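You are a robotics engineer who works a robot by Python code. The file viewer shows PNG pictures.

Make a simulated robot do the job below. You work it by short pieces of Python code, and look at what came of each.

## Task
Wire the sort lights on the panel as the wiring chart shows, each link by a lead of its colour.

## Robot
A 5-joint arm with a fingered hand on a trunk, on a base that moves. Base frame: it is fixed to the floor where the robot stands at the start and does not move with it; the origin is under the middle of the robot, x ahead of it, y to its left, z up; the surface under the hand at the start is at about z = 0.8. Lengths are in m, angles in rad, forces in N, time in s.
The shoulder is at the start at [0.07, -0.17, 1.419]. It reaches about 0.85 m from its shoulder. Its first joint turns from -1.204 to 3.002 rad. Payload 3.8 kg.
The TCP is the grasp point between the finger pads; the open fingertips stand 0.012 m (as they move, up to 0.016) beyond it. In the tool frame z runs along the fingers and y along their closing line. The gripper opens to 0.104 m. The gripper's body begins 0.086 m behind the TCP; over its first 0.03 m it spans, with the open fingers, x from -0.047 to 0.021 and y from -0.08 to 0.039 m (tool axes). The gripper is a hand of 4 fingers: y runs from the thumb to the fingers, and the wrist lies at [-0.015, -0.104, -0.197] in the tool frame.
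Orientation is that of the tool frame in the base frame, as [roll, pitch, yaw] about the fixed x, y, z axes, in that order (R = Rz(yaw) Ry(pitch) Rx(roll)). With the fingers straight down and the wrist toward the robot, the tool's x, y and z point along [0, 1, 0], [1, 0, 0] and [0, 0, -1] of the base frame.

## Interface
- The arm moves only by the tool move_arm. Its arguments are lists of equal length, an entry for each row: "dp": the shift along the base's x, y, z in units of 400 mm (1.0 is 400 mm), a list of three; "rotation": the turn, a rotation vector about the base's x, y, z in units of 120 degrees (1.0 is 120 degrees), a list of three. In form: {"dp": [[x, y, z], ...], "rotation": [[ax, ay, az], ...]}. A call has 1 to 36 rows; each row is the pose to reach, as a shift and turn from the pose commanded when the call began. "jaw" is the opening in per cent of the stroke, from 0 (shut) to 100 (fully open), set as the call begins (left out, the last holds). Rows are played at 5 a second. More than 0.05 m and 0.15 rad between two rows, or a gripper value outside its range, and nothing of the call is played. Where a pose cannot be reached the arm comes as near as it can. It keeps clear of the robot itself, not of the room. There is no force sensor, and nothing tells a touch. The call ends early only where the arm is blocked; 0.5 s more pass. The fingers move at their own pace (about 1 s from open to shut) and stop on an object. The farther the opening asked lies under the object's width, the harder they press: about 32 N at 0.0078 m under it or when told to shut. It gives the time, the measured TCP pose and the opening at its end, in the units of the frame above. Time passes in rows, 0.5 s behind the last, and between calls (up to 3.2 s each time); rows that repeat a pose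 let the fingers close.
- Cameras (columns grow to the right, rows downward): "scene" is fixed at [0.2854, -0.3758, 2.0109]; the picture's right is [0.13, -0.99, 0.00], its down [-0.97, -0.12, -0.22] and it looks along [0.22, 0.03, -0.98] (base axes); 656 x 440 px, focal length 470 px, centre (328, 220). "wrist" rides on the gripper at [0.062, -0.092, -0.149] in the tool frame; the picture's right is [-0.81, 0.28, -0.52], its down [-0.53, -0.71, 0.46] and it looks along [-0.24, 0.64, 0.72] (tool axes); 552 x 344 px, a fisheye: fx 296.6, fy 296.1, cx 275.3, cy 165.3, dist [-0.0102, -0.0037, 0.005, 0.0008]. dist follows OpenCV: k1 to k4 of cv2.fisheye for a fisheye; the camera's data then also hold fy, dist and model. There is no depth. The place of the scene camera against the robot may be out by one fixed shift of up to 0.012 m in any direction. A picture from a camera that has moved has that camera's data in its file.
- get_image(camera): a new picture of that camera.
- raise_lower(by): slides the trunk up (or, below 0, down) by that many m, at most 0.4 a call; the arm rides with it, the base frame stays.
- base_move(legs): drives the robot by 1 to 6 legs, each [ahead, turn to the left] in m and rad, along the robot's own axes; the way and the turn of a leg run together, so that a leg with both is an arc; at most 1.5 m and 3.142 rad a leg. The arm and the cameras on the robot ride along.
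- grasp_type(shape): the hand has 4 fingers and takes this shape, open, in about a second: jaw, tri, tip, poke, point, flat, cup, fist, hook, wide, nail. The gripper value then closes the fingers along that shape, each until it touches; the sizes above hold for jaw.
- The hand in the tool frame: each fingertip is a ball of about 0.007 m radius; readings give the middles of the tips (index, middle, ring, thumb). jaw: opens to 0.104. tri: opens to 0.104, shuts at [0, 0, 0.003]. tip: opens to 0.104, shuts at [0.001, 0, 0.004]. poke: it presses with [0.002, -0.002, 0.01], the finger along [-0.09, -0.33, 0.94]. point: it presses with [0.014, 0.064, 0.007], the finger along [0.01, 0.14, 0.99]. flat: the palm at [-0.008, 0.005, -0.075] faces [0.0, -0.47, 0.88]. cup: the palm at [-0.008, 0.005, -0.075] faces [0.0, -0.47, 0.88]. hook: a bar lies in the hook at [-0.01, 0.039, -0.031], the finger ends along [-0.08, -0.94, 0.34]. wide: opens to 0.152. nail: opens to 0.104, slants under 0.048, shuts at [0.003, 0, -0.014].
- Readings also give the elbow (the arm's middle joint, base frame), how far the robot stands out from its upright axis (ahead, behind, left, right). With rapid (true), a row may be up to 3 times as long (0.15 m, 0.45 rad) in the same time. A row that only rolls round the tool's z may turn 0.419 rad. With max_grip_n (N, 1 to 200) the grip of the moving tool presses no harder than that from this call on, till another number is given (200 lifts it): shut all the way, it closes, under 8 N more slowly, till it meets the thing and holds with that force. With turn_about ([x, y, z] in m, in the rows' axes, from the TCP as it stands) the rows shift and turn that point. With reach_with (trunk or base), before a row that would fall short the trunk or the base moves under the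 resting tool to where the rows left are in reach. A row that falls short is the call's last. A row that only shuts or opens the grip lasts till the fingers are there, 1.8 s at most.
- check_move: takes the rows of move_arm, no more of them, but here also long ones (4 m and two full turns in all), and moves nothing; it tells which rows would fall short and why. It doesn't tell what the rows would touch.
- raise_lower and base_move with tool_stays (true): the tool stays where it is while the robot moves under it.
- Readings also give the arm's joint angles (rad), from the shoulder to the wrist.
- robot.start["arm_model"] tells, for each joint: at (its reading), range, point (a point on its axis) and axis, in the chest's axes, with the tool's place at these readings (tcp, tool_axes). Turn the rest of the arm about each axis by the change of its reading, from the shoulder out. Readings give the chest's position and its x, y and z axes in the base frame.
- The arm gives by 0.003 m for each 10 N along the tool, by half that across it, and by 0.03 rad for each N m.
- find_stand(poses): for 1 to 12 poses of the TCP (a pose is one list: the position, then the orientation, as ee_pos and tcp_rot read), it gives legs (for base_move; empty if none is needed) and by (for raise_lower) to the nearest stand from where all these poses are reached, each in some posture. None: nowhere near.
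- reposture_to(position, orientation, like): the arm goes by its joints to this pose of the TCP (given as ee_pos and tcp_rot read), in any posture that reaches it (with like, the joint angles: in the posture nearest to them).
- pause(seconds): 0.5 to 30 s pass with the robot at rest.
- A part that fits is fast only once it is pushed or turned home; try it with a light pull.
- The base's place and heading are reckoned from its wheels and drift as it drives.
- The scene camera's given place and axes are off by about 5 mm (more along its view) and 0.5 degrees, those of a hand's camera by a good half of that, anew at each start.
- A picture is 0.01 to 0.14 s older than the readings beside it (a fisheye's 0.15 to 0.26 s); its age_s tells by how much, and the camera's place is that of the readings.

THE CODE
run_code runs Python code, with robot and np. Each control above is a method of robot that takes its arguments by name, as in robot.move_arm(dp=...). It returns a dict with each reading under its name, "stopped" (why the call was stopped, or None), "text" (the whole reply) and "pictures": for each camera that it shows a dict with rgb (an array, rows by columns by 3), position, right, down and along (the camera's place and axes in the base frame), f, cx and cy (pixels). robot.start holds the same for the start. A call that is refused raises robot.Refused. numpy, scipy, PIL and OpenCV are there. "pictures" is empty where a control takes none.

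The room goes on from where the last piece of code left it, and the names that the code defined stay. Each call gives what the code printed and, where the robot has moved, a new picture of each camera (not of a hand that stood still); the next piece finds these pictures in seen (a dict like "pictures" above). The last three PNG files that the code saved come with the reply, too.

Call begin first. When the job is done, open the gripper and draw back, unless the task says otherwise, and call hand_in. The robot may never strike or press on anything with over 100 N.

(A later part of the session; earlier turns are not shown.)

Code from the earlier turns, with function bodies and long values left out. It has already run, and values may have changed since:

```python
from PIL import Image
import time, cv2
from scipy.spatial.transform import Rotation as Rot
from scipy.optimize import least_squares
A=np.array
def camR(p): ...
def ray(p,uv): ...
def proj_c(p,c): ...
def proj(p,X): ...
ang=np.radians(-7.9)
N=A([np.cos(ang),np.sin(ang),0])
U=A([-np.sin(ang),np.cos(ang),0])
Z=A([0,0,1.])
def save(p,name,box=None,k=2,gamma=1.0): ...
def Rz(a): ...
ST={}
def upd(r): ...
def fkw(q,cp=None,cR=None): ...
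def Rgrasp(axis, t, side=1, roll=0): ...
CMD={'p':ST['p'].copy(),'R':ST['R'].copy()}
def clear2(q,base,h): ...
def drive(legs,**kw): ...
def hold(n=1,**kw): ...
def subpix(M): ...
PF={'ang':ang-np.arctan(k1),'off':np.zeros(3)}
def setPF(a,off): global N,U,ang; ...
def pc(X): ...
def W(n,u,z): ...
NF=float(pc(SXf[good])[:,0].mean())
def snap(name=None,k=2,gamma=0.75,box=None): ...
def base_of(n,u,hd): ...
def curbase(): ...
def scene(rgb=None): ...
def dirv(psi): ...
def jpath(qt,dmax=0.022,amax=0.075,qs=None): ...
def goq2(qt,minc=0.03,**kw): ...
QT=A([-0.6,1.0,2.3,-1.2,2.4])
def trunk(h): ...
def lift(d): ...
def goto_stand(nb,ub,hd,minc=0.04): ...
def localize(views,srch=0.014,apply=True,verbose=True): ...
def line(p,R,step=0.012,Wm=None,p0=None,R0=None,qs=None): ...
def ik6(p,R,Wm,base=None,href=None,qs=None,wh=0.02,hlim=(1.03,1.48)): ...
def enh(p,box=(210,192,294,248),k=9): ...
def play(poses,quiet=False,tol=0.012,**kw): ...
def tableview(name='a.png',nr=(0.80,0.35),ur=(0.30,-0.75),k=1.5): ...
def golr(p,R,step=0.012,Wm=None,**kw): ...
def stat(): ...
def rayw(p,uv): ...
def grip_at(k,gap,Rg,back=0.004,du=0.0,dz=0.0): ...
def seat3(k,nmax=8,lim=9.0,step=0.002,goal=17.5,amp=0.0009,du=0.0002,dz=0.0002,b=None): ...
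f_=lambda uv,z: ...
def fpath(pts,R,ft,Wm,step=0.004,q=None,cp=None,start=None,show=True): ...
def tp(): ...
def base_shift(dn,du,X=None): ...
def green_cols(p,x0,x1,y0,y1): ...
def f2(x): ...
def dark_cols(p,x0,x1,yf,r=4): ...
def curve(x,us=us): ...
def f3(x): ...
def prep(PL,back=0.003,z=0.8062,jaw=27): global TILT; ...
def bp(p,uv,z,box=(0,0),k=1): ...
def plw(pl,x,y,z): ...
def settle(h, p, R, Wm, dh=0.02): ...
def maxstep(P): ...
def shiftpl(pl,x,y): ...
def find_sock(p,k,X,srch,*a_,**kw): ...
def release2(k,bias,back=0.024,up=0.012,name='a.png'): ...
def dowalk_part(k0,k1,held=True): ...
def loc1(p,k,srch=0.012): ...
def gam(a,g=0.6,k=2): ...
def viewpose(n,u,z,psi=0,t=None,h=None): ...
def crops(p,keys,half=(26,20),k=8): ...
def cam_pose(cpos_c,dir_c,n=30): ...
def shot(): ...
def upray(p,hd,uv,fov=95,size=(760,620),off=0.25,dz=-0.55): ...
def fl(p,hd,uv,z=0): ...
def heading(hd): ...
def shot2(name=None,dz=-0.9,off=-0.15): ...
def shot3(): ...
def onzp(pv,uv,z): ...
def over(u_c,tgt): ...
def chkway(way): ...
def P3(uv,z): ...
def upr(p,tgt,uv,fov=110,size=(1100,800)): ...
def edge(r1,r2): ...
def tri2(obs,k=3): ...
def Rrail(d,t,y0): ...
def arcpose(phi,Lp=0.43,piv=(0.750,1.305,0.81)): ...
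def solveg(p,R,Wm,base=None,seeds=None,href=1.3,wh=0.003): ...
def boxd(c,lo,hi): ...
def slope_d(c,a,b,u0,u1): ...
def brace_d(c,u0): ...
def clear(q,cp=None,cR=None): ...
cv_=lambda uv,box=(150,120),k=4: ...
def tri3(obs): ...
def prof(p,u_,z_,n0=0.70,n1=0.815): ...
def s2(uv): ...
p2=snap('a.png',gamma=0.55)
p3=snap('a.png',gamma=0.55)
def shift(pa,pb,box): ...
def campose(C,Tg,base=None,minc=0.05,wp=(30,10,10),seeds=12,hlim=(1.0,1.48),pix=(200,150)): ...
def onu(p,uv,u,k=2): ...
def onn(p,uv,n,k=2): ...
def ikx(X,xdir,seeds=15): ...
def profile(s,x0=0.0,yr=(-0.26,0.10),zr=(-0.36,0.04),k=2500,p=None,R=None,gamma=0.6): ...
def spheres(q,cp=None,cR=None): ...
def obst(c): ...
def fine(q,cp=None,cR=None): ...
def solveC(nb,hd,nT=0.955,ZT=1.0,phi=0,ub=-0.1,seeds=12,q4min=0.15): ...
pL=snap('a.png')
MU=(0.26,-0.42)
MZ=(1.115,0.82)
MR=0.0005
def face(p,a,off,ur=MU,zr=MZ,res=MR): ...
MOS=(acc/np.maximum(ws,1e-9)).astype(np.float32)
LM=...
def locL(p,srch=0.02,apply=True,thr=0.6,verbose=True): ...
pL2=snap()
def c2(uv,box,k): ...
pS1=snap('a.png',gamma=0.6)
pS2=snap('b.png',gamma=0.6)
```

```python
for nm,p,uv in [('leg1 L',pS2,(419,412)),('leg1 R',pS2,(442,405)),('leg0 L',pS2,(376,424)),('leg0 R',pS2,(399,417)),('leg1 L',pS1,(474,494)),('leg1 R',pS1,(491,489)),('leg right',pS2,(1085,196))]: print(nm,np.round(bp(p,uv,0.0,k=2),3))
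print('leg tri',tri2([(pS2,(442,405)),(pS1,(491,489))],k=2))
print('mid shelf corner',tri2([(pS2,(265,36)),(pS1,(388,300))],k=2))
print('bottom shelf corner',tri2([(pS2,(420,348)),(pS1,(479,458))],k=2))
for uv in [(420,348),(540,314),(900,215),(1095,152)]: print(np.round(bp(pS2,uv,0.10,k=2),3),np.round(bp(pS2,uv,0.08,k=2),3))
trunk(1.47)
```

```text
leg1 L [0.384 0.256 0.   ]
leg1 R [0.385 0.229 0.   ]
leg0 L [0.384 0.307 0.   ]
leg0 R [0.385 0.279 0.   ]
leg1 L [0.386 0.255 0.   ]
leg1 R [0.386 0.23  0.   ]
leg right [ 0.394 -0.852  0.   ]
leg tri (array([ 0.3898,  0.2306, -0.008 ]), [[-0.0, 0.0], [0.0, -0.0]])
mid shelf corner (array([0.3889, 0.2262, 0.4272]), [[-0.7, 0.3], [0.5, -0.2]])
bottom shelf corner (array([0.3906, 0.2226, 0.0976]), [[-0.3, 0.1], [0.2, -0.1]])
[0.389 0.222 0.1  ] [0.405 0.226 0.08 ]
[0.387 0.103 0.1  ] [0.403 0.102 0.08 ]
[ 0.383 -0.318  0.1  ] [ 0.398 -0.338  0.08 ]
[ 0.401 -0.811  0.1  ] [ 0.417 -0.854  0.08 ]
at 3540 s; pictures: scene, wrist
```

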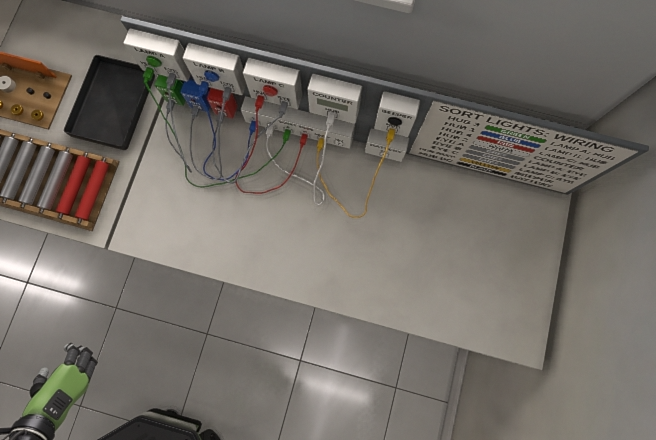

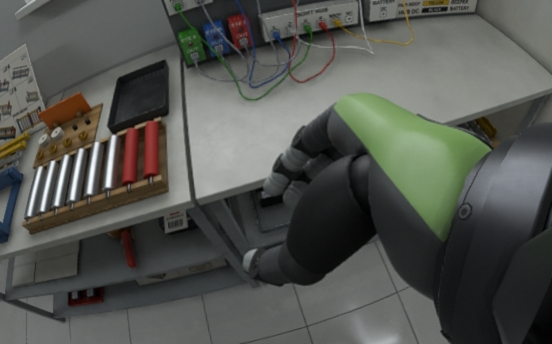

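```python
tableview('a.png',nr=(0.92,0.30),ur=(0.60,-0.45),k=1.1)
def Rrim(tilt,t=0): return Rot.from_rotvec(-N*np.radians(tilt)).as_matrix()@Rgrasp(dirv(0.0),np.radians(t))
Rt=Rrim(15); print(np.round([Rt[:,2]@N,Rt[:,2]@U,Rt[2,2]],2))
Xt=W(0.752,0.477,0.814)
for tilt in (15,0):
 for hd in (20,30,40,50,60):
  best=None
  for nb in (-0.05,0.0,0.04):
    def g_(ub):
        b=base_of(nb,ub,np.radians(hd)); h,q,B,ep,er=ik6(Xt,Rrim(tilt),np.eye(3),base=b,href=1.2,qs=A([0.4,0.9,1.0,-1.4,1.9]),wh=0.001); return np.linalg.norm(er)+ep*1000,ub,h,q,b
    o=min((g_(ub) for ub in np.arange(0.5,1.05,0.04)),key=lambda t:t[0])
    print(tilt,hd,nb,round(o[0],1),round(o[1],2),round(o[2],2),np.round(o[3],2),np.round(clear2(o[3],o[4],o[2]),3))
```

```text
[-0.   -0.26 -0.97]
15 20 -0.05 34.6 0.9 1.07 [ 1.    0.76  0.68 -1.18  1.21] [0.    0.171 1.273 0.   ]
15 20 0.0 25.5 0.94 1.08 [ 0.85  0.83  0.85 -1.35  1.25] [0.    0.169 1.279 0.   ]
15 20 0.04 18.2 0.98 1.07 [ 0.74  0.91  0.94 -1.44  1.28] [0.    0.168 1.277 0.   ]
15 30 -0.05 25.9 0.9 1.06 [ 0.84  0.95  0.74 -1.28  1.33] [0.    0.169 1.279 0.   ]
15 30 0.0 15.3 0.94 1.06 [ 0.7   1.02  0.85 -1.44  1.37] [0.    0.168 1.277 0.   ]
15 30 0.04 6.9 0.98 1.06 [ 0.61  1.09  0.88 -1.53  1.38] [0.    0.168 1.276 0.   ]
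15 40 -0.05 16.1 0.86 1.06 [ 0.69  1.08  0.76 -1.44  1.46] [0.    0.168 1.277 0.   ]
15 40 0.0 4.2 0.9 1.06 [ 0.58  1.14  0.81 -1.61  1.47] [0.    0.168 1.276 0.   ]
15 40 0.04 0.0 0.9 1.19 [ 0.38  1.01  0.69 -1.47  1.67] [0.    0.169 1.276 0.   ]
15 50 -0.05 6.8 0.82 1.05 [ 0.61  1.2   0.66 -1.56  1.52] [0.    0.168 1.276 0.   ]
15 50 0.0 0.0 0.82 1.2 [ 0.44  1.04  0.5  -1.44  1.73] [0.    0.169 1.276 0.   ]
15 50 0.04 0.0 0.9 1.25 [ 0.45  1.04  0.14 -1.08  1.72] [0.    0.169 1.276 0.   ]
15 60 -0.05 0.0 0.74 1.06 [ 0.58  1.23  0.51 -1.65  1.6 ] [0.    0.169 1.276 0.   ]
15 60 0.0 0.0 0.78 1.23 [ 0.49  1.06  0.09 -1.2   1.79] [0.    0.169 1.276 0.   ]
15 60 0.04 0.0 0.74 1.32 [ 0.39  0.9   0.14 -1.18  1.97] [0.    0.169 1.276 0.   ]
0 20 -0.05 26.2 0.82 1.09 [ 1.08  0.64  0.58 -1.31  1.33] [0.    0.166 1.265 0.   ]
0 20 0.0 16.9 0.9 1.1 [ 0.96  0.76  0.68 -1.4   1.29] [0.    0.171 1.277 0.   ]
0 20 0.04 9.8 0.9 1.12 [ 0.82  0.77  0.86 -1.58  1.34] [0.    0.17  1.279 0.   ]
0 30 -0.05 18.2 0.82 1.1 [ 0.96  0.83  0.63 -1.4   1.39] [0.    0.171 1.276 0.   ]
0 30 0.0 7.7 0.86 1.11 [ 0.83  0.89  0.74 -1.56  1.4 ] [0.    0.169 1.278 0.   ]
0 30 0.04 0.0 0.9 1.15 [ 0.72  0.91  0.7  -1.55  1.42] [0.    0.169 1.277 0.   ]
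0 40 -0.05 9.9 0.78 1.1 [ 0.87  0.96  0.63 -1.52  1.48] [0.    0.169 1.278 0.   ]
0 40 0.0 0.0 0.78 1.18 [ 0.69  0.89  0.63 -1.57  1.59] [0.    0.169 1.277 0.   ]
0 40 0.04 0.0 0.94 1.18 [ 0.85  1.09  0.09 -1.12  1.36] [0.    0.169 1.277 0.   ]
0 50 -0.05 2.6 0.74 1.09 [ 0.84  1.09  0.53 -1.62  1.51] [0.    0.169 1.277 0.   ]
0 50 0.0 0.0 0.58 1.19 [ 0.63  0.8   0.85 -1.85  1.83] [0.    0.169 1.277 0.   ]
0 50 0.04 0.0 0.7 1.35 [ 0.61  0.78  0.14 -1.13  1.86] [0.    0.169 1.277 0.   ]
0 60 -0.05 0.0 0.66 1.16 [ 0.83  1.09  0.23 -1.45  1.65] [0.    0.169 1.277 0.   ]
0 60 0.0 0.0 0.58 1.3 [ 0.71  0.85  0.14 -1.3   1.9 ] [0.    0.169 1.277 0.   ]
0 60 0.04 0.0 0.54 1.36 [ 0.63  0.73  0.17 -1.27  2.04] [0.    0.169 1.277 0.   ]
at 3540 s; pictures: a.png
```

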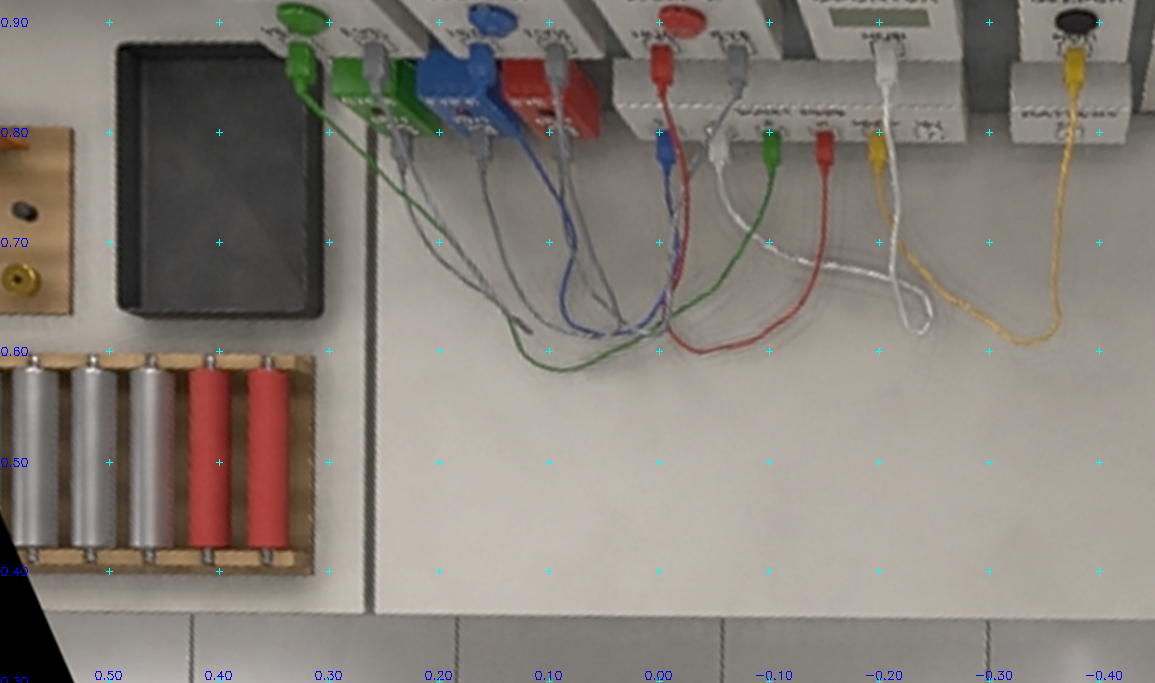

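```python
Xt=W(0.752,0.477,0.814)
for ub in (0.76,0.8,0.84,0.88):
    b=base_of(0.04,ub,np.radians(45)); h,q,B,ep,er=ik6(Xt,Rrim(15),np.eye(3),base=b,href=1.2,qs=A([0.4,0.9,1.0,-1.4,1.9]),wh=0.001); print(ub,round(h,2),np.round(q,2),np.round(er,1))
print(goto_stand(0.04-0.3,0.82-0.3,45)); drive([[0.424,0]]); stat()
hT,qT,B,ep,er=ik6(Xt,Rrim(15),np.eye(3),href=1.2,qs=A([0.4,0.9,1.0,-1.4,1.9]),wh=0.001); print(hT,qT,er)
print(goq2(qT,0.05)); trunk(hT+0.12); hold(3,jaw=25); stat()
p1=snap('a.png',gamma=0.6)
```

```text
0.76 1.21 [ 0.3   0.92  0.98 -1.77  1.84] [-0.  0. -0.]
0.8 1.24 [ 0.3   0.92  0.8  -1.59  1.84] [-0.  0. -0.]
0.84 1.25 [ 0.32  0.94  0.63 -1.44  1.81] [-0.  0. -0.]
0.88 1.25 [ 0.36  0.98  0.48 -1.31  1.76] [-0.  0. -0.]
True
tool [0.557 0.835 1.085] base [0.031 0.814 1.468] 45.8 gw 0.0407
1.2333011571564267 [ 0.3317  0.9449  0.7035 -1.5291  1.8079] [-0.  0. -0.]
True
tool [0.753 0.476 0.934] base [0.031 0.815 1.354] 45.8 gw 0.0218
at 3559 s; pictures: scene, wrist, a.png
```

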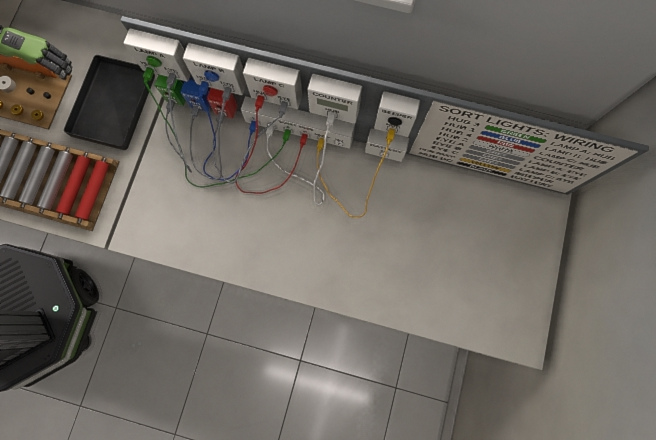

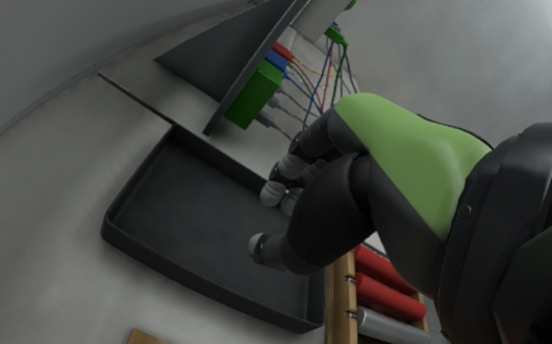

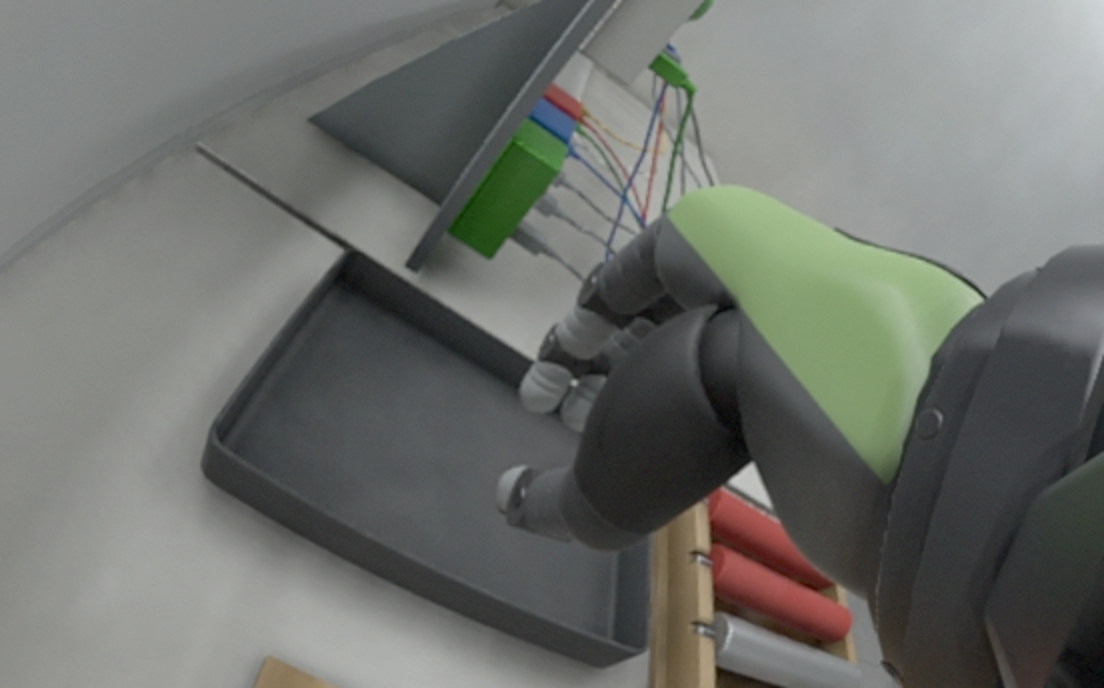

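```python
TD=dict(L=0.233,Wd=0.168,H=0.027)
def tedge(nm,D):
    L,Wd,H=D; z=H if nm[1]=='t' else 0.0
    if nm[0] in 'LR': return A([0,(1 if nm[0]=='L' else -1)*Wd/2,z]),A([1.,0,0])
    return A([(1 if nm[0]=='B' else -1)*L/2,0,z]),A([0,1.,0])
def eres(p,E,c,Rm,D,k=2):
    out=[]
    for nm,pts in E.items():
        a,d=tedge(nm,D); a=c+Rm@a; d=Rm@d; nrm=np.cross(a-p['position'],d); nrm/=np.linalg.norm(nrm)
        r_=np.atleast_2d(ray(p,(A(pts,float)+0.5)/k-0.5)); r_=r_/np.linalg.norm(r_,axis=1)[:,None]; out+=list(297*r_@nrm)
    return A(out)
E3=dict(Lt=[(262,335),(350,368),(450,402),(570,441)],Lb=[(280,394),(400,434),(500,470),(700,531),(780,547)],Bt=[(256,303),(330,212),(420,115)],Rt=[(455,105),(560,128),(680,160),(850,222)])
E2=dict(Lt=[(310,381),(400,414),(550,470),(720,517)],Lb=[(320,425),(400,456),(480,483),(700,548),(800,568)],Bt=[(300,349),(370,252),(436,163)],Rt=[(465,155),(560,178),(660,208)])
E1=dict(Ft=[(646,640),(648,560)],Lt=[(225,447),(350,522),(480,590),(600,640)],Lb=[(215,484),(350,563),(480,622),(590,665)],Bt=[(218,418),(280,330),(340,260)],Rt=[(365,255),(440,302),(525,356)])
def ff(x):
    D=x[:3]; return np.r_[eres(p3,E3,A([x[3],x[4],x[9]]),Rz(x[5]),D),eres(p2,E2,A([x[3],x[4],x[9]]),Rz(x[5]),D),eres(p1,E1,A([x[6],x[7],x[9]]),Rz(x[8]),D),(x[9]-0.8)/0.002]
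c0=W(0.752,0.393,0); o=least_squares(ff,np.r_[0.233,0.168,0.027,c0[:2],ang,c0[:2],ang,0.8],loss='soft_l1',x_scale=0.001); x=o.x
print(np.round(x[:3],4),x[9],pc(A([x[6],x[7],0.8])),np.degrees(x[8]-ang),np.round(o.fun,1))
def toverlay(p,c,Rm,D=None,k=2,gamma=0.6,box=None):
    L,Wd,H=D if D is not None else (TD['L'],TD['Wd'],TD['H']); im=cv2.resize((255*(p['rgb']/255.)**gamma).astype(np.uint8),None,fx=k,fy=k,interpolation=cv2.INTER_CUBIC)
    s=np.linspace(-0.5,0.5,25)[:,None]
    for nm in ['Lt','Lb','Rt','Rb','Bt','Bb','Ft','Fb']:
        a,d=tedge(nm,(L,Wd,H)); X=c+(a+d*s*(L if nm[0] in 'LR' else Wd))@Rm.T
        for uv in proj(p,X):
            if np.all(np.abs(uv)<2000): cv2.circle(im,tuple(int(round(v)) for v in (uv+0.5)*k-0.5),1,(255,0,0) if nm[1]=='t' else (0,255,255),-1)
    return im if box is None else im[box[1]*k:box[3]*k,box[0]*k:box[2]*k]
Image.fromarray(toverlay(p1,A([x[6],x[7],x[9]]),Rz(x[8]),x[:3])).save('a.png')
TD.update(L=x[0],Wd=x[1],H=x[2]); TC=A([x[6],x[7],x[9]]); TR_=Rz(x[8])
```

```text
[0.2397 0.1699 0.0322] 0.7992997243629695 [[0.7375 0.39   0.8   ]] 0.8657429563979795 [-0.1 -0.6 -0.5 -0.9 -2.4  0.2 -0.7 -1.9 -0.1  0.   0.7  1.  -0.2  0.1  0.5 -1.6  2.3  2.4 -0.6  0.   0.7  0.4  0.9  0.6  2.1 -0.8 -1.1  0.3  0.7
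  1.   0.1 -0.2  0.2  1.1  0.9 -0.4 -0.3 -0.4 -0.7  0.4  0.2 -0.4  1.  -0.3 -0.8 -0.2 -0.2 -0.4]
at 3559 s; pictures: a.png
```

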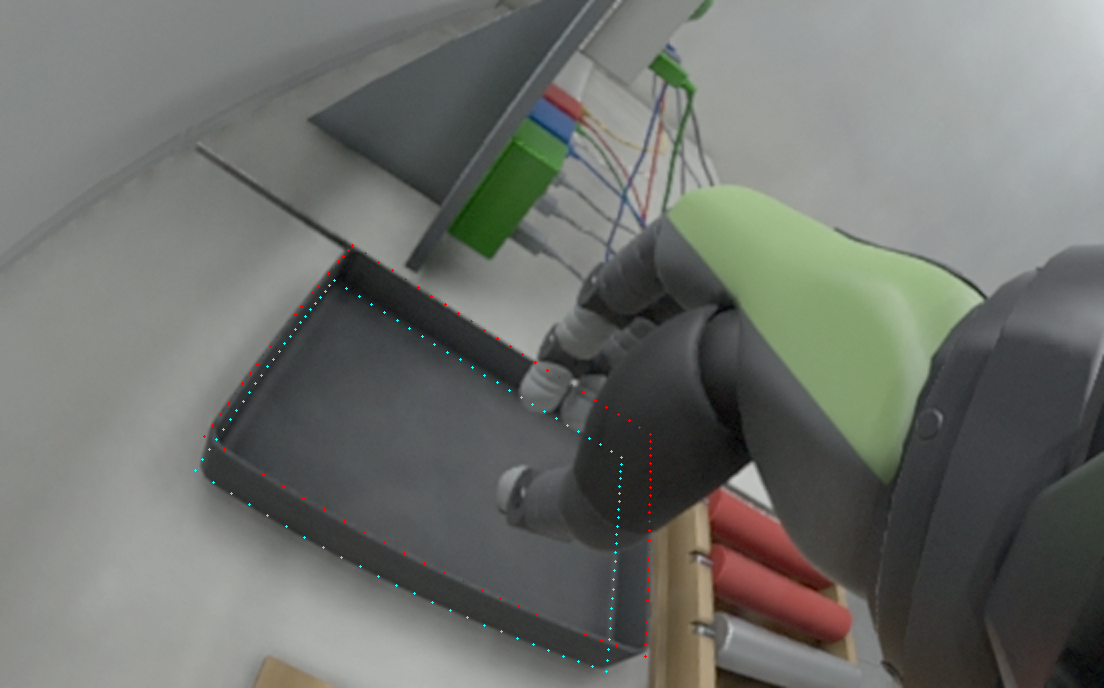

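```python
Xg=TC+TR_@A([0.004,TD['Wd']/2-0.001+0.001,0]); Xg[2]=0.819; print(pc(Xg))
golr(A([Xg[0],Xg[1],CMD['p'][2]]),CMD['R']); lift(0.86-ST['p'][2]); stat(); p2_=snap()
lift(0.819-ST['p'][2]); stat(); p3_=snap()
hold(6,jaw=0,max_grip_n=32); stat(); print([l for l in ST['r']['text'].split('\n') if 'fingertips' in l]); p4_=snap()
Image.fromarray(np.hstack([enh(p,(100,60,380,320),k=2) for p in (p2_,p3_,p4_)])).save('a.png')
```

```text
[[0.7402 0.475  0.819 ]]
tool [0.742 0.475 0.858] base [0.031 0.816 1.28 ] 45.8 gw 0.0243
tool [0.741 0.475 0.82 ] base [0.032 0.816 1.241] 45.8 gw 0.0243
tool [0.742 0.476 0.82 ] base [0.032 0.815 1.24 ] 45.8 gw -0.0031
['fingertips: [[0.0063, 0.0048, 0.0046], [-0.0101, 0.004, 0.003], [-0.0278, 0.0027, -0.0008], [0.0008, -0.0071, 0.0021]]']
at 3565 s; pictures: scene, wrist, a.png
```

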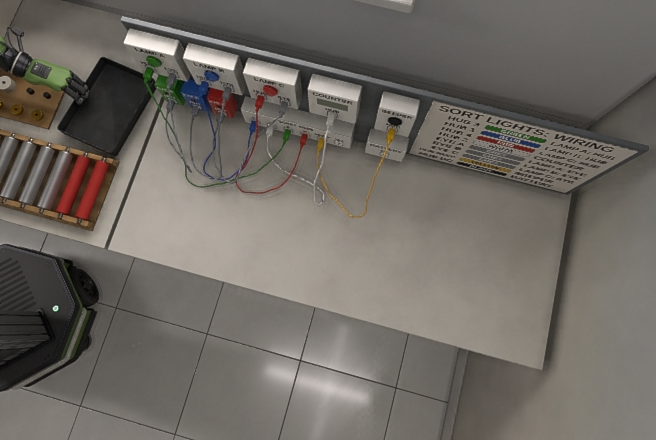

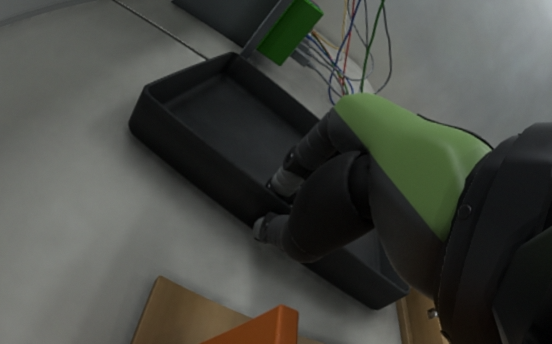

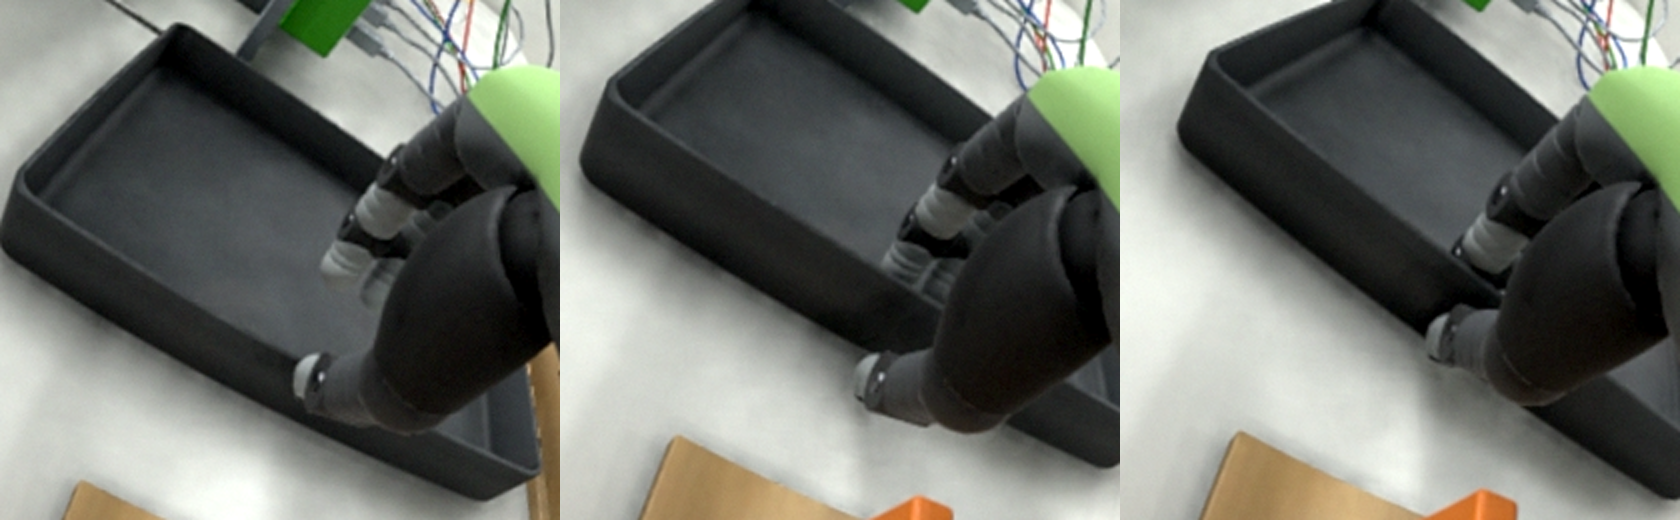

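```python
lift(0.015); lift(0.02); stat(); print([l for l in ST['r']['text'].split('\n') if 'fingertips' in l]); p5_=snap('a.png',gamma=0.55); save(scene(),'b.png',box=(20,30,200,200),k=4,gamma=0.6)
```

```text
tool [0.742 0.475 0.853] base [0.032 0.815 1.272] 45.8 gw -0.0027
['fingertips: [[0.0052, 0.0065, 0.0035], [-0.0101, 0.004, 0.003], [-0.0271, 0.0011, -0.0007], [0.0017, -0.0058, 0.0021]]']
at 3567 s; pictures: scene, wrist, a.png, b.png
```

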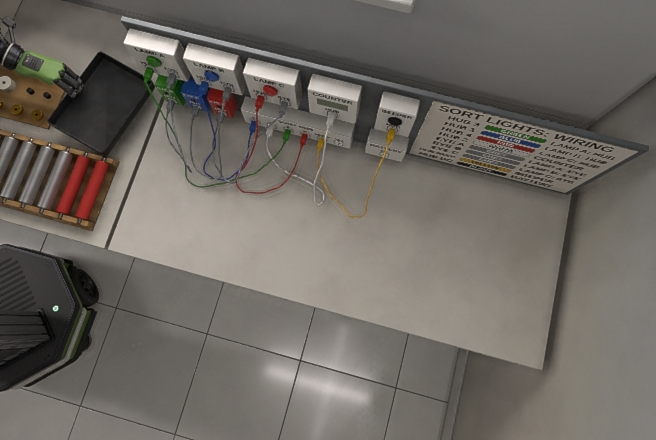

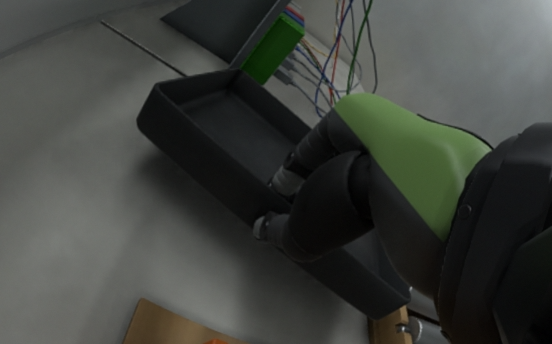

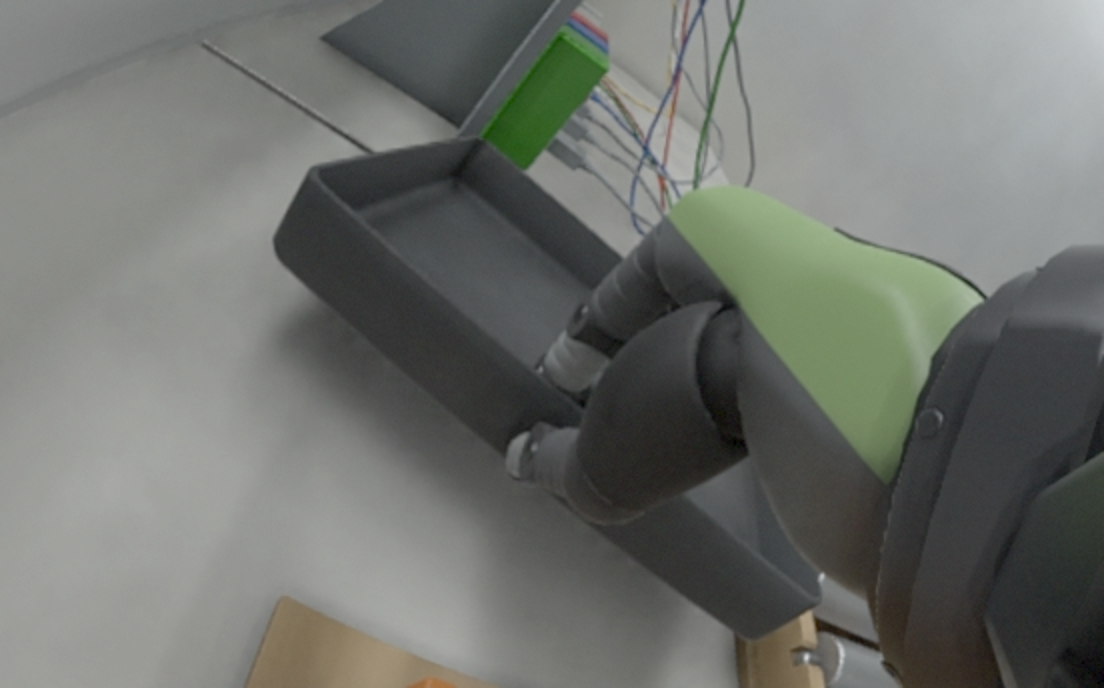

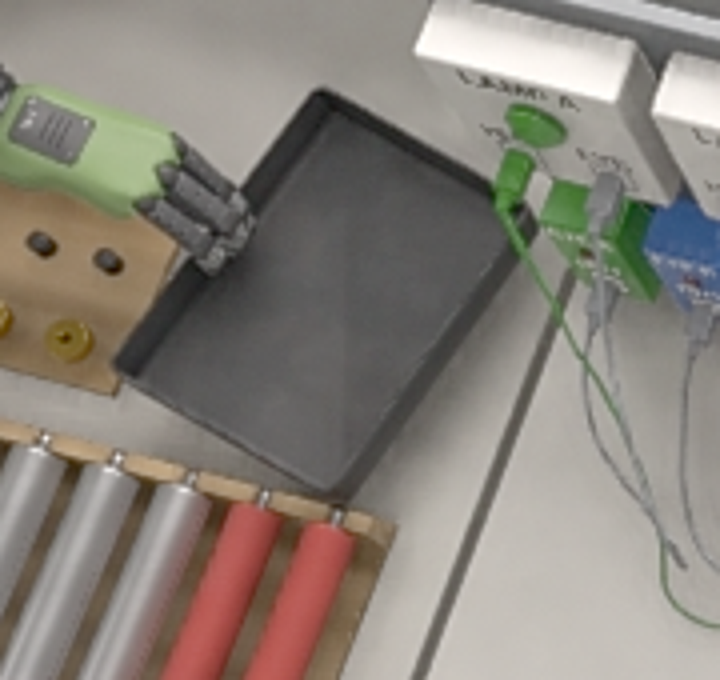

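```python
def fit_tray(p,E,c0,R0,k=2,extra=None):
    D=(TD['L'],TD['Wd'],TD['H'])
    def ff(x):
        c=c0+x[:3]; Rm=Rot.from_rotvec(x[3:]).as_matrix()@R0; r=[eres(p,E,c,Rm,D,k),x[:3]/0.1,x[3:]/1.0]
        if extra: r.append(extra(c,Rm))
        return np.concatenate(r)
    o=least_squares(ff,np.zeros(6),loss='soft_l1',x_scale=0.001); x=o.x; c=c0+x[:3]; Rm=Rot.from_rotvec(x[3:]).as_matrix()@R0
    print('rms',np.round(np.sqrt(np.mean(o.fun**2)),2),'sig',np.round(np.sqrt(np.diag(np.linalg.inv(o.jac.T@o.jac)))*1e3,1)); return c,Rm
def tcorners(c,Rm): return A([c+Rm@A([a*TD['L']/2,b*TD['Wd']/2,z*TD['H']]) for z in (0,1) for a in (1,-1) for b in (1,-1)])
E=dict(Lt=[(322,183),(400,258),(520,362),(690,507),(805,597)],Lb=[(284,263),(380,350),(490,438),(630,552),(735,632)],Bt=[(330,163),(390,150),(465,138)],Rt=[(490,143),(550,192),(615,252)])
c,Rm=fit_tray(p5_,E,TC+0.03*Z,TR_); print(np.round(pc(tcorners(c,Rm)),3)); print('tcp in tray',np.round((ST['p']-c)@Rm,4))
Image.fromarray(toverlay(p5_,c,Rm)).save('a.png')
upd(robot.pause(seconds=3)); p6_=snap(); print(shift(p5_,p6_,(125,70,200,140))); print([l for l in ST['r']['text'].split('\n') if 'fingertips' in l])
```

```text
rms 0.73 sig [ 0.9  3.3  1.8  7.6 13.7 17.1]
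[[0.856 0.442 0.832]
 [0.816 0.278 0.818]
 [0.623 0.499 0.833]
 [0.583 0.334 0.819]
 [0.855 0.439 0.864]
 [0.815 0.275 0.85 ]
 [0.622 0.496 0.866]
 [0.582 0.332 0.851]]
tcp in tray [0.0019 0.0915 0.0193]
(array([-1.17,  0.15]), 0.998)
['fingertips: [[0.0052, 0.0065, 0.0035], [-0.0101, 0.004, 0.003], [-0.0271, 0.0011, -0.0007], [0.0009, -0.0061, 0.0015]]']
at 3570 s; pictures: scene, wrist, a.png
```

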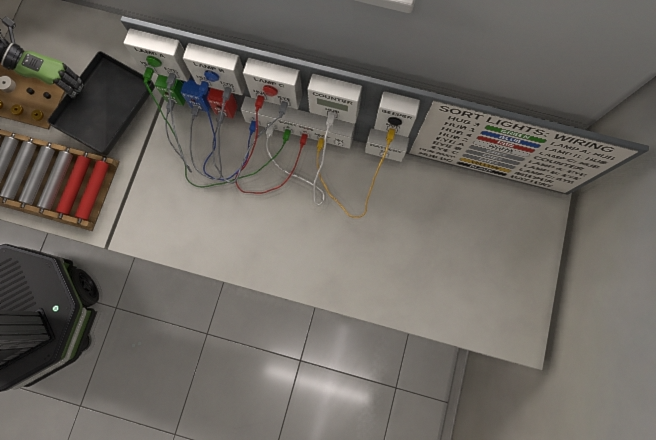

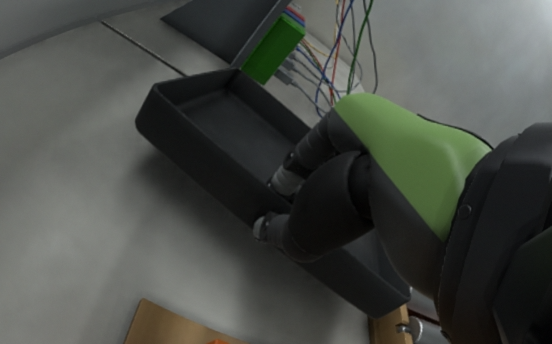

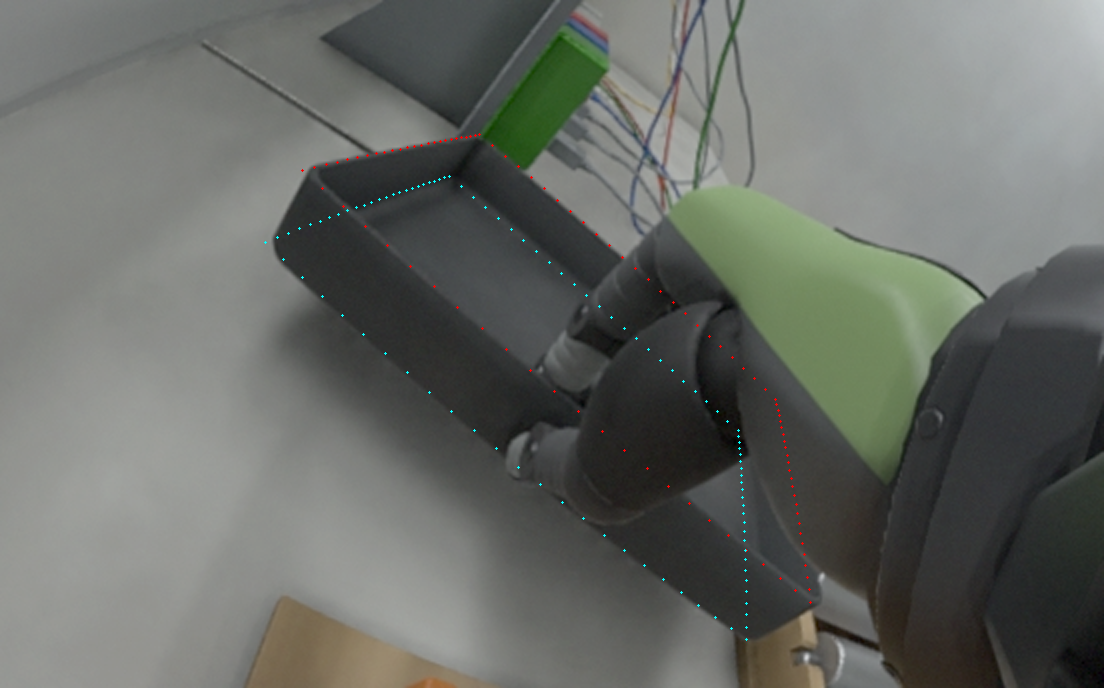

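```python
TH=dict(c=(c-ST['p'])@ST['R'],R=ST['R'].T@Rm)
def traynow(p=None,R=None):
    p=ST['p'] if p is None else p; R=ST['R'] if R is None else R
    return p+R@TH['c'],R@TH['R']
lift(0.03); golr(CMD['p']+0.02*U,CMD['R'],step=0.006); lift(0.08); stat(); print(np.round(pc(tcorners(*traynow())),3)[:4])
p7_=snap(); print(shift(p5_,p7_,(135,95,200,140)))
# place pose: tray level, long axis along n, centre at (0.42,0.11)
def tool_for(c,Rm): R=Rm@TH['R'].T; return c-R@TH['c'],R
Xp,Rp=tool_for(W(0.42,0.10,0.801),Rz(ang)); print(pc(Xp))
cb=curbase()
for D_ in (0.2,0.25,0.3,0.35,0.4,0.45):
    b=(cb[0]-D_*np.cos(cb[2]),cb[1]-D_*np.sin(cb[2]),cb[2]); h,q,B,ep,er=ik6(Xp,Rp,np.eye(3),base=b,href=1.2,wh=0.001); a,B,_=fkw(q)
    print(D_,round(h,3),np.round(q,2),round(ep,4),np.round(er,1),'here tcp',np.round(pc(a)[0],2),np.round(clear2(q,b,h),3))
```

```text
tool [0.741 0.495 0.964] base [0.033 0.816 1.382] 45.8 gw -0.0024
[[0.854 0.463 0.942]
 [0.816 0.298 0.926]
 [0.621 0.517 0.943]
 [0.583 0.353 0.927]]
(array([-2.77,  0.7 ]), 0.831)
[[0.4218 0.1929 0.8216]]
0.2 1.408 [-0.42  0.8   0.82 -1.06  2.22] 0.0 [-0. -0.  0.] here tcp [0.56 0.34 0.8 ] [0.    0.315 0.995 0.02 ]
0.25 1.394 [-0.34  0.82  0.87 -1.16  2.16] 0.0 [-0. -0.  0.] here tcp [0.6  0.37 0.81] [0.    0.315 0.995 0.02 ]
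0.3 1.373 [-0.25  0.84  0.92 -1.27  2.09] 0.0 [-0. -0.  0.] here tcp [0.63 0.41 0.83] [0.    0.315 0.995 0.02 ]
0.35 1.342 [-0.16  0.87  0.98 -1.39  2.02] 0.0 [-0. -0. -0.] here tcp [0.67 0.44 0.86] [0.    0.315 0.995 0.02 ]
0.4 1.297 [-0.06  0.9   1.05 -1.52  1.93] 0.0 [-0.  0. -0.] here tcp [0.7  0.48 0.91] [0.    0.315 0.995 0.02 ]
0.45 1.23 [ 0.06  0.96  1.13 -1.68  1.82] 0.0 [-0.  0. -0.] here tcp [0.74 0.52 0.97] [0.    0.315 0.995 0.02 ]
at 3574 s; pictures: scene, wrist
```

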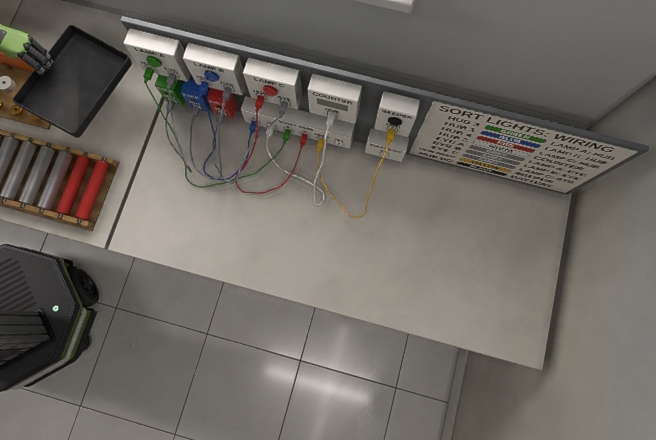

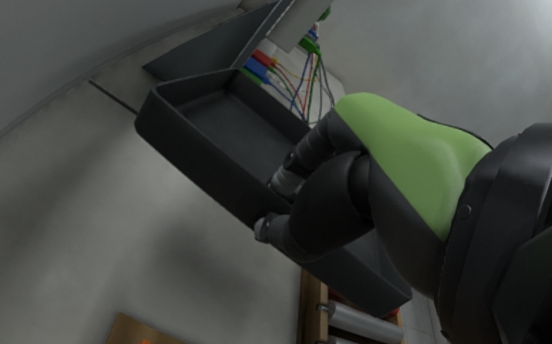

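```python
Wlev=np.diag([1,1,0.4])
def tline(n,u,z,Rg,go=True,zmin=0.885,step=0.012):
    way=line(W(n,u,z),Rg,step,Wlev); cs_=A([pc(tcorners(*traynow(p,R))) for p,R in way]); print('min z',cs_[:,:,2].min().round(3),'end corners',np.round(cs_[-1,:4],3).tolist())
    if go and cs_[:,:,2].min()>zmin: return play(way)
    print('not played')
print(tline(0.53,0.52,0.975,Rp)); stat()
drive([[-0.15,0]]); stat()
print(tline(0.50,0.40,0.96,Rp)); stat()
```

```text
min z 0.935 end corners [[0.648, 0.54, 0.963], [0.689, 0.377, 0.992], [0.417, 0.478, 0.949], [0.458, 0.316, 0.977]]
True
tool [0.53  0.52  0.972] base [0.032 0.814 1.381] 45.8 gw -0.0015
tool [0.427 0.415 0.974] base [-0.071  0.708  1.381] 45.9 gw -0.0034
min z 0.936 end corners [[0.619, 0.396, 0.946], [0.628, 0.229, 0.978], [0.38, 0.381, 0.936], [0.389, 0.214, 0.968]]
True
tool [0.499 0.401 0.958] base [-0.073  0.708  1.378] 45.9 gw -0.0034
at 3583 s; pictures: scene, wrist
```

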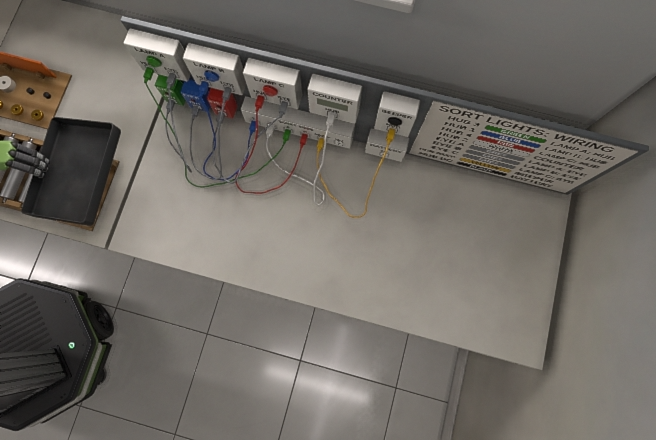

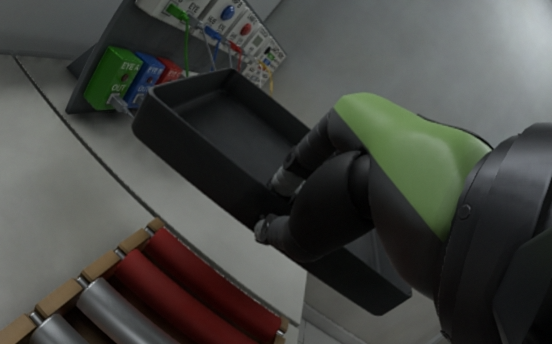

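```python
drive([[-0.20,0]]); stat()
p8_=snap('a.png',gamma=0.55)
Xp,Rp=tool_for(W(0.406,0.07,0.801),Rz(ang))
hP,qP,B,ep,er=ik6(Xp,Rp,np.eye(3),href=1.3,wh=0.001); print(hP,qP,er)
a,B,_=fkw(qP); print(pc(a)); way=jpath(qP,dmax=0.012); cs_=A([pc(tcorners(*traynow(p,R))) for p,R in way]); print(np.round(cs_[::3,:,2].min(1),3),np.round(cs_[::3,:,1].max(1),3))
```

```text
tool [0.361 0.257 0.96 ] base [-0.213  0.561  1.378] 46.0 gw -0.0034
1.359265473859726 [-0.1933  0.8555  0.8926 -1.2847  2.0414] [-0. -0.  0.]
[[0.4078 0.1629 0.8406]]
[0.929 0.908 0.887 0.867 0.846 0.827] [0.252 0.233 0.214 0.195 0.177 0.16 ]
at 3584 s; pictures: scene, wrist, a.png
```

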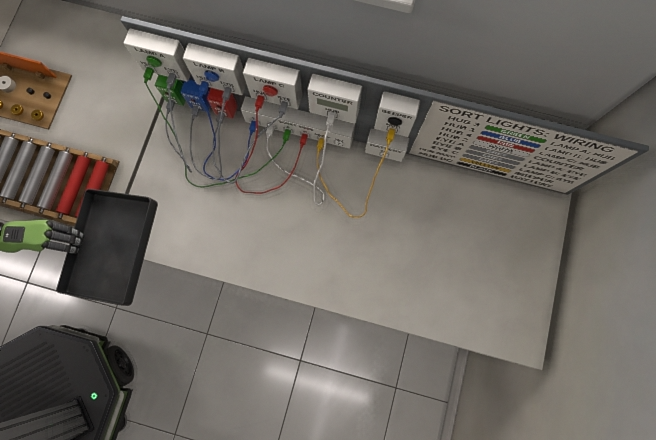

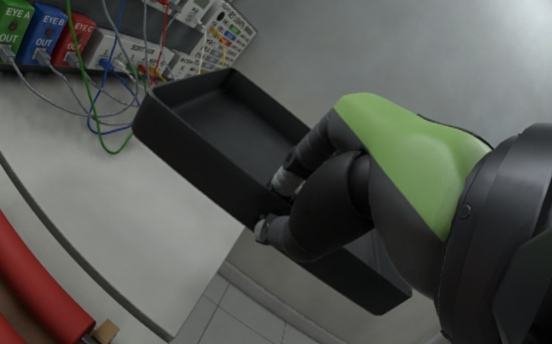

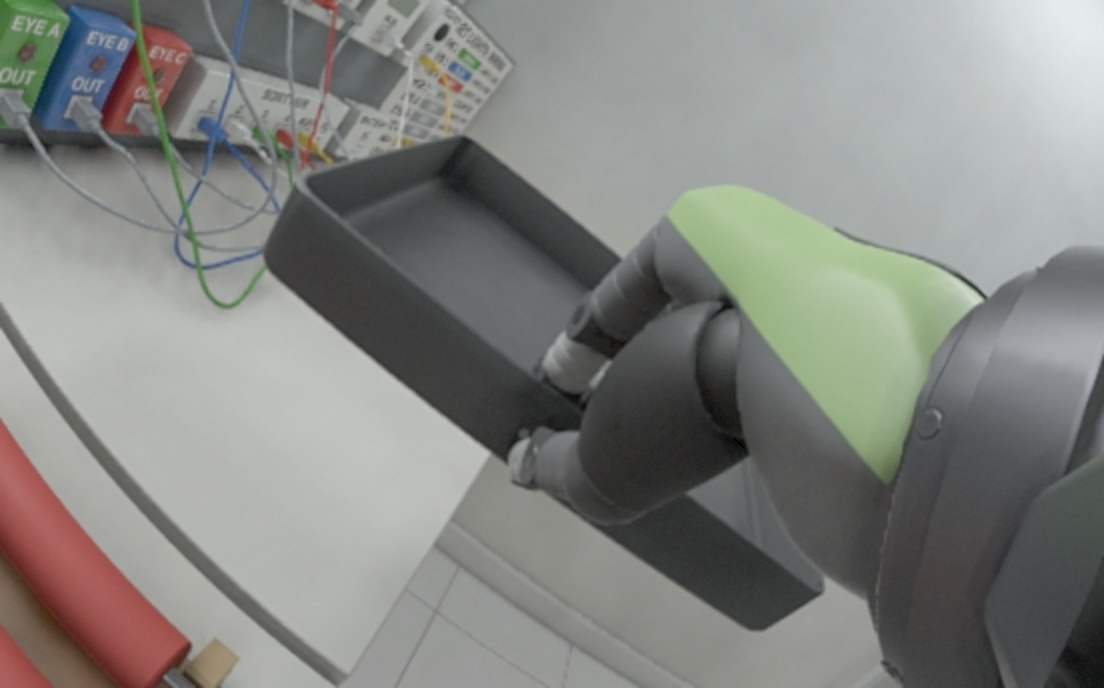

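```python
print(bp(p8_,(488,456),0.8,k=2),bp(p8_,(400,590),0.8,k=2),bp(p8_,(345,680),0.8,k=2))
E=dict(Lt=[(312,194),(400,269),(520,364),(690,502),(808,588)],Lb=[(275,278),(380,370),(490,453),(630,552),(740,626)],Bt=[(320,171),(390,154),(452,139)],Rt=[(478,143),(550,201),(615,255)],Ft=[(818,570)])
c,Rm=fit_tray(p8_,E,*traynow(),extra=lambda c,Rm:A([(((ST['p']-c)@Rm)[1]-0.086)/0.002])); print('tcp in tray',np.round((ST['p']-c)@Rm,4))
Image.fromarray(toverlay(p8_,c,Rm)).save('a.png')
TH=dict(c=(c-ST['p'])@ST['R'],R=ST['R'].T@Rm)
Xp,Rp=tool_for(W(0.41,0.07,0.801),Rz(ang))
hP,qP,B,ep,er=ik6(Xp,Rp,np.eye(3),href=1.3,wh=0.001); print(hP,qP,er)
trunk(hP+0.04)
way=jpath(qP,dmax=0.012); cs_=A([pc(tcorners(*traynow(p,R))) for p,R in way]); print(np.round(cs_[::3,:,2].min(1),3),np.round(cs_[::3,:,1].max(1),3))
if cs_[:,:,2].min()>0.825: print(play(way)); stat(); print(np.round(pc(tcorners(*traynow())),3)[:4])
```

```text
[ 0.3581 -0.0134  0.8   ] [0.3558 0.1814 0.8   ] [0.3531 0.2568 0.8   ]
rms 0.65 sig [ 0.9  1.3  0.5  5.9  7.6 17.9]
tcp in tray [0.007  0.0852 0.0164]
1.3411559739761878 [-0.1443  0.8722  0.8428 -1.3102  2.0331] [-0.  0. -0.]
[0.934 0.915 0.896 0.878 0.86  0.843] [0.27  0.249 0.227 0.205 0.184 0.164]
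STOP? None err [-0.0475  0.1042  0.1036] [-0.1637 -0.0204  0.1035] ["out of reach, approached as far as the arm can: row 1 (row 1: the arm can't take that pose from this posture; short by 0.008 m and 0.0 rad)"]
False
tool [0.365 0.259 0.956] base [-0.209  0.565  1.378] 46.0 gw -0.0034
[[0.477 0.268 0.943]
 [0.494 0.101 0.971]
 [0.239 0.243 0.938]
 [0.256 0.076 0.966]]
at 3586 s; pictures: scene, wrist, a.png
```

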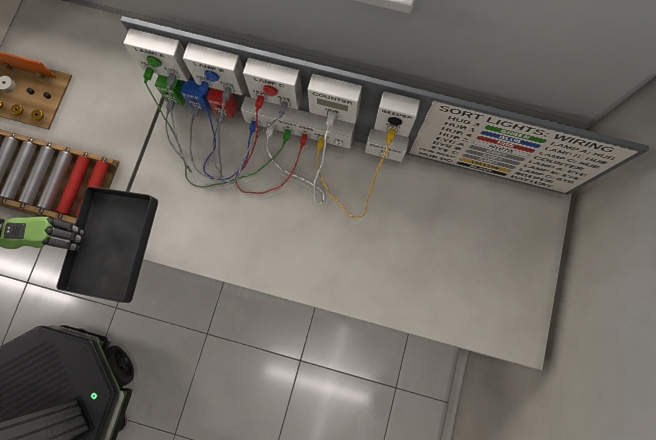

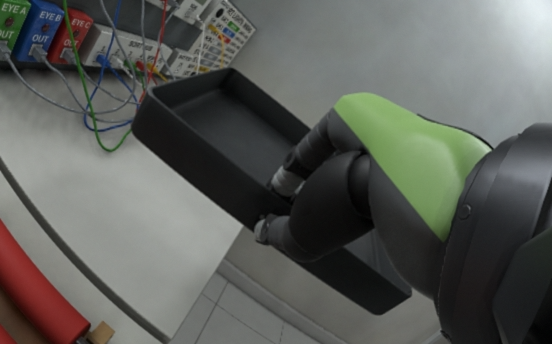

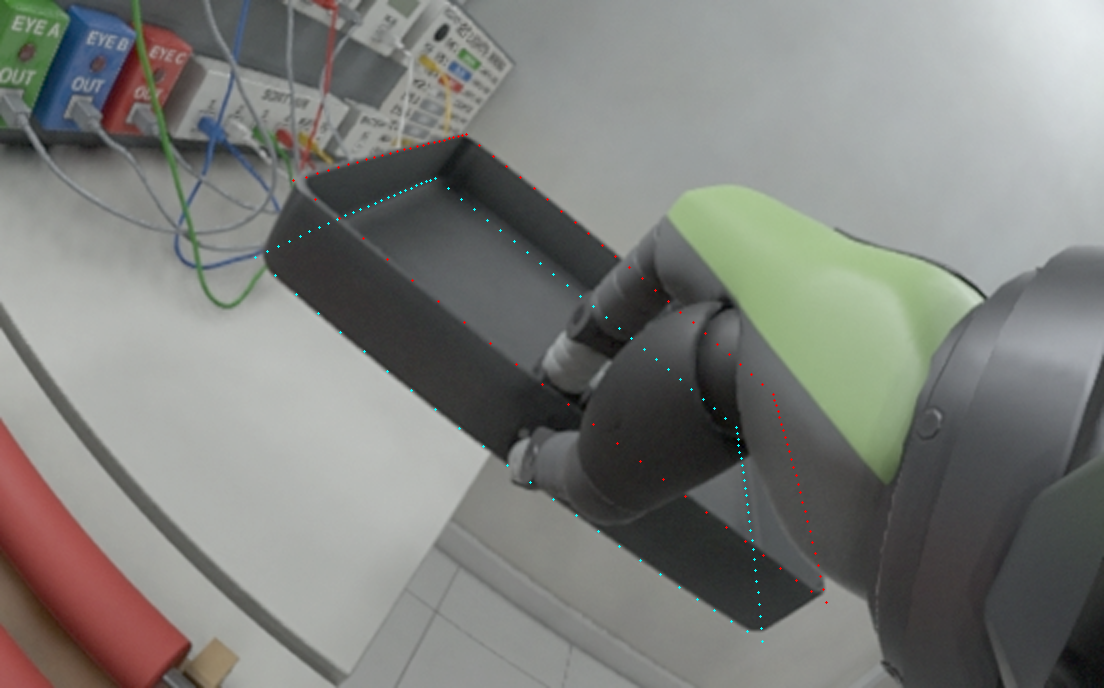

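```python
def goj(qt,dmax=0.012,amax=0.06,tries=4,**kw):
    for i in range(tries):
        ST['why']=None
        if play(jpath(A(qt,float),dmax=dmax,amax=amax),**kw): return True
        if ST['why']!='short': return False
    return False
Xp,Rp=tool_for(W(0.403,0.07,0.801),Rz(ang))
hP,qP,B,ep,er=ik6(Xp,Rp,np.eye(3),href=1.3,wh=0.001); print(hP,qP,er,ST['cp'][2]-hP)
print(goj(qP)); stat(); print(np.round(pc(tcorners(*traynow())),3)[:4])
tableview('a.png',nr=(0.75,0.20),ur=(0.45,-0.25),k=1.3)
```

```text
1.350101856231815 [-0.1699  0.861   0.8505 -1.2988  2.058 ] [-0. -0. -0.] 0.027998143768185102
True
tool [0.412 0.153 0.845] base [-0.209  0.565  1.378] 46.0 gw -0.0034
[[ 0.525  0.154  0.828]
 [ 0.526 -0.016  0.828]
 [ 0.286  0.152  0.829]
 [ 0.286 -0.017  0.828]]
at 3590 s; pictures: scene, wrist, a.png
```

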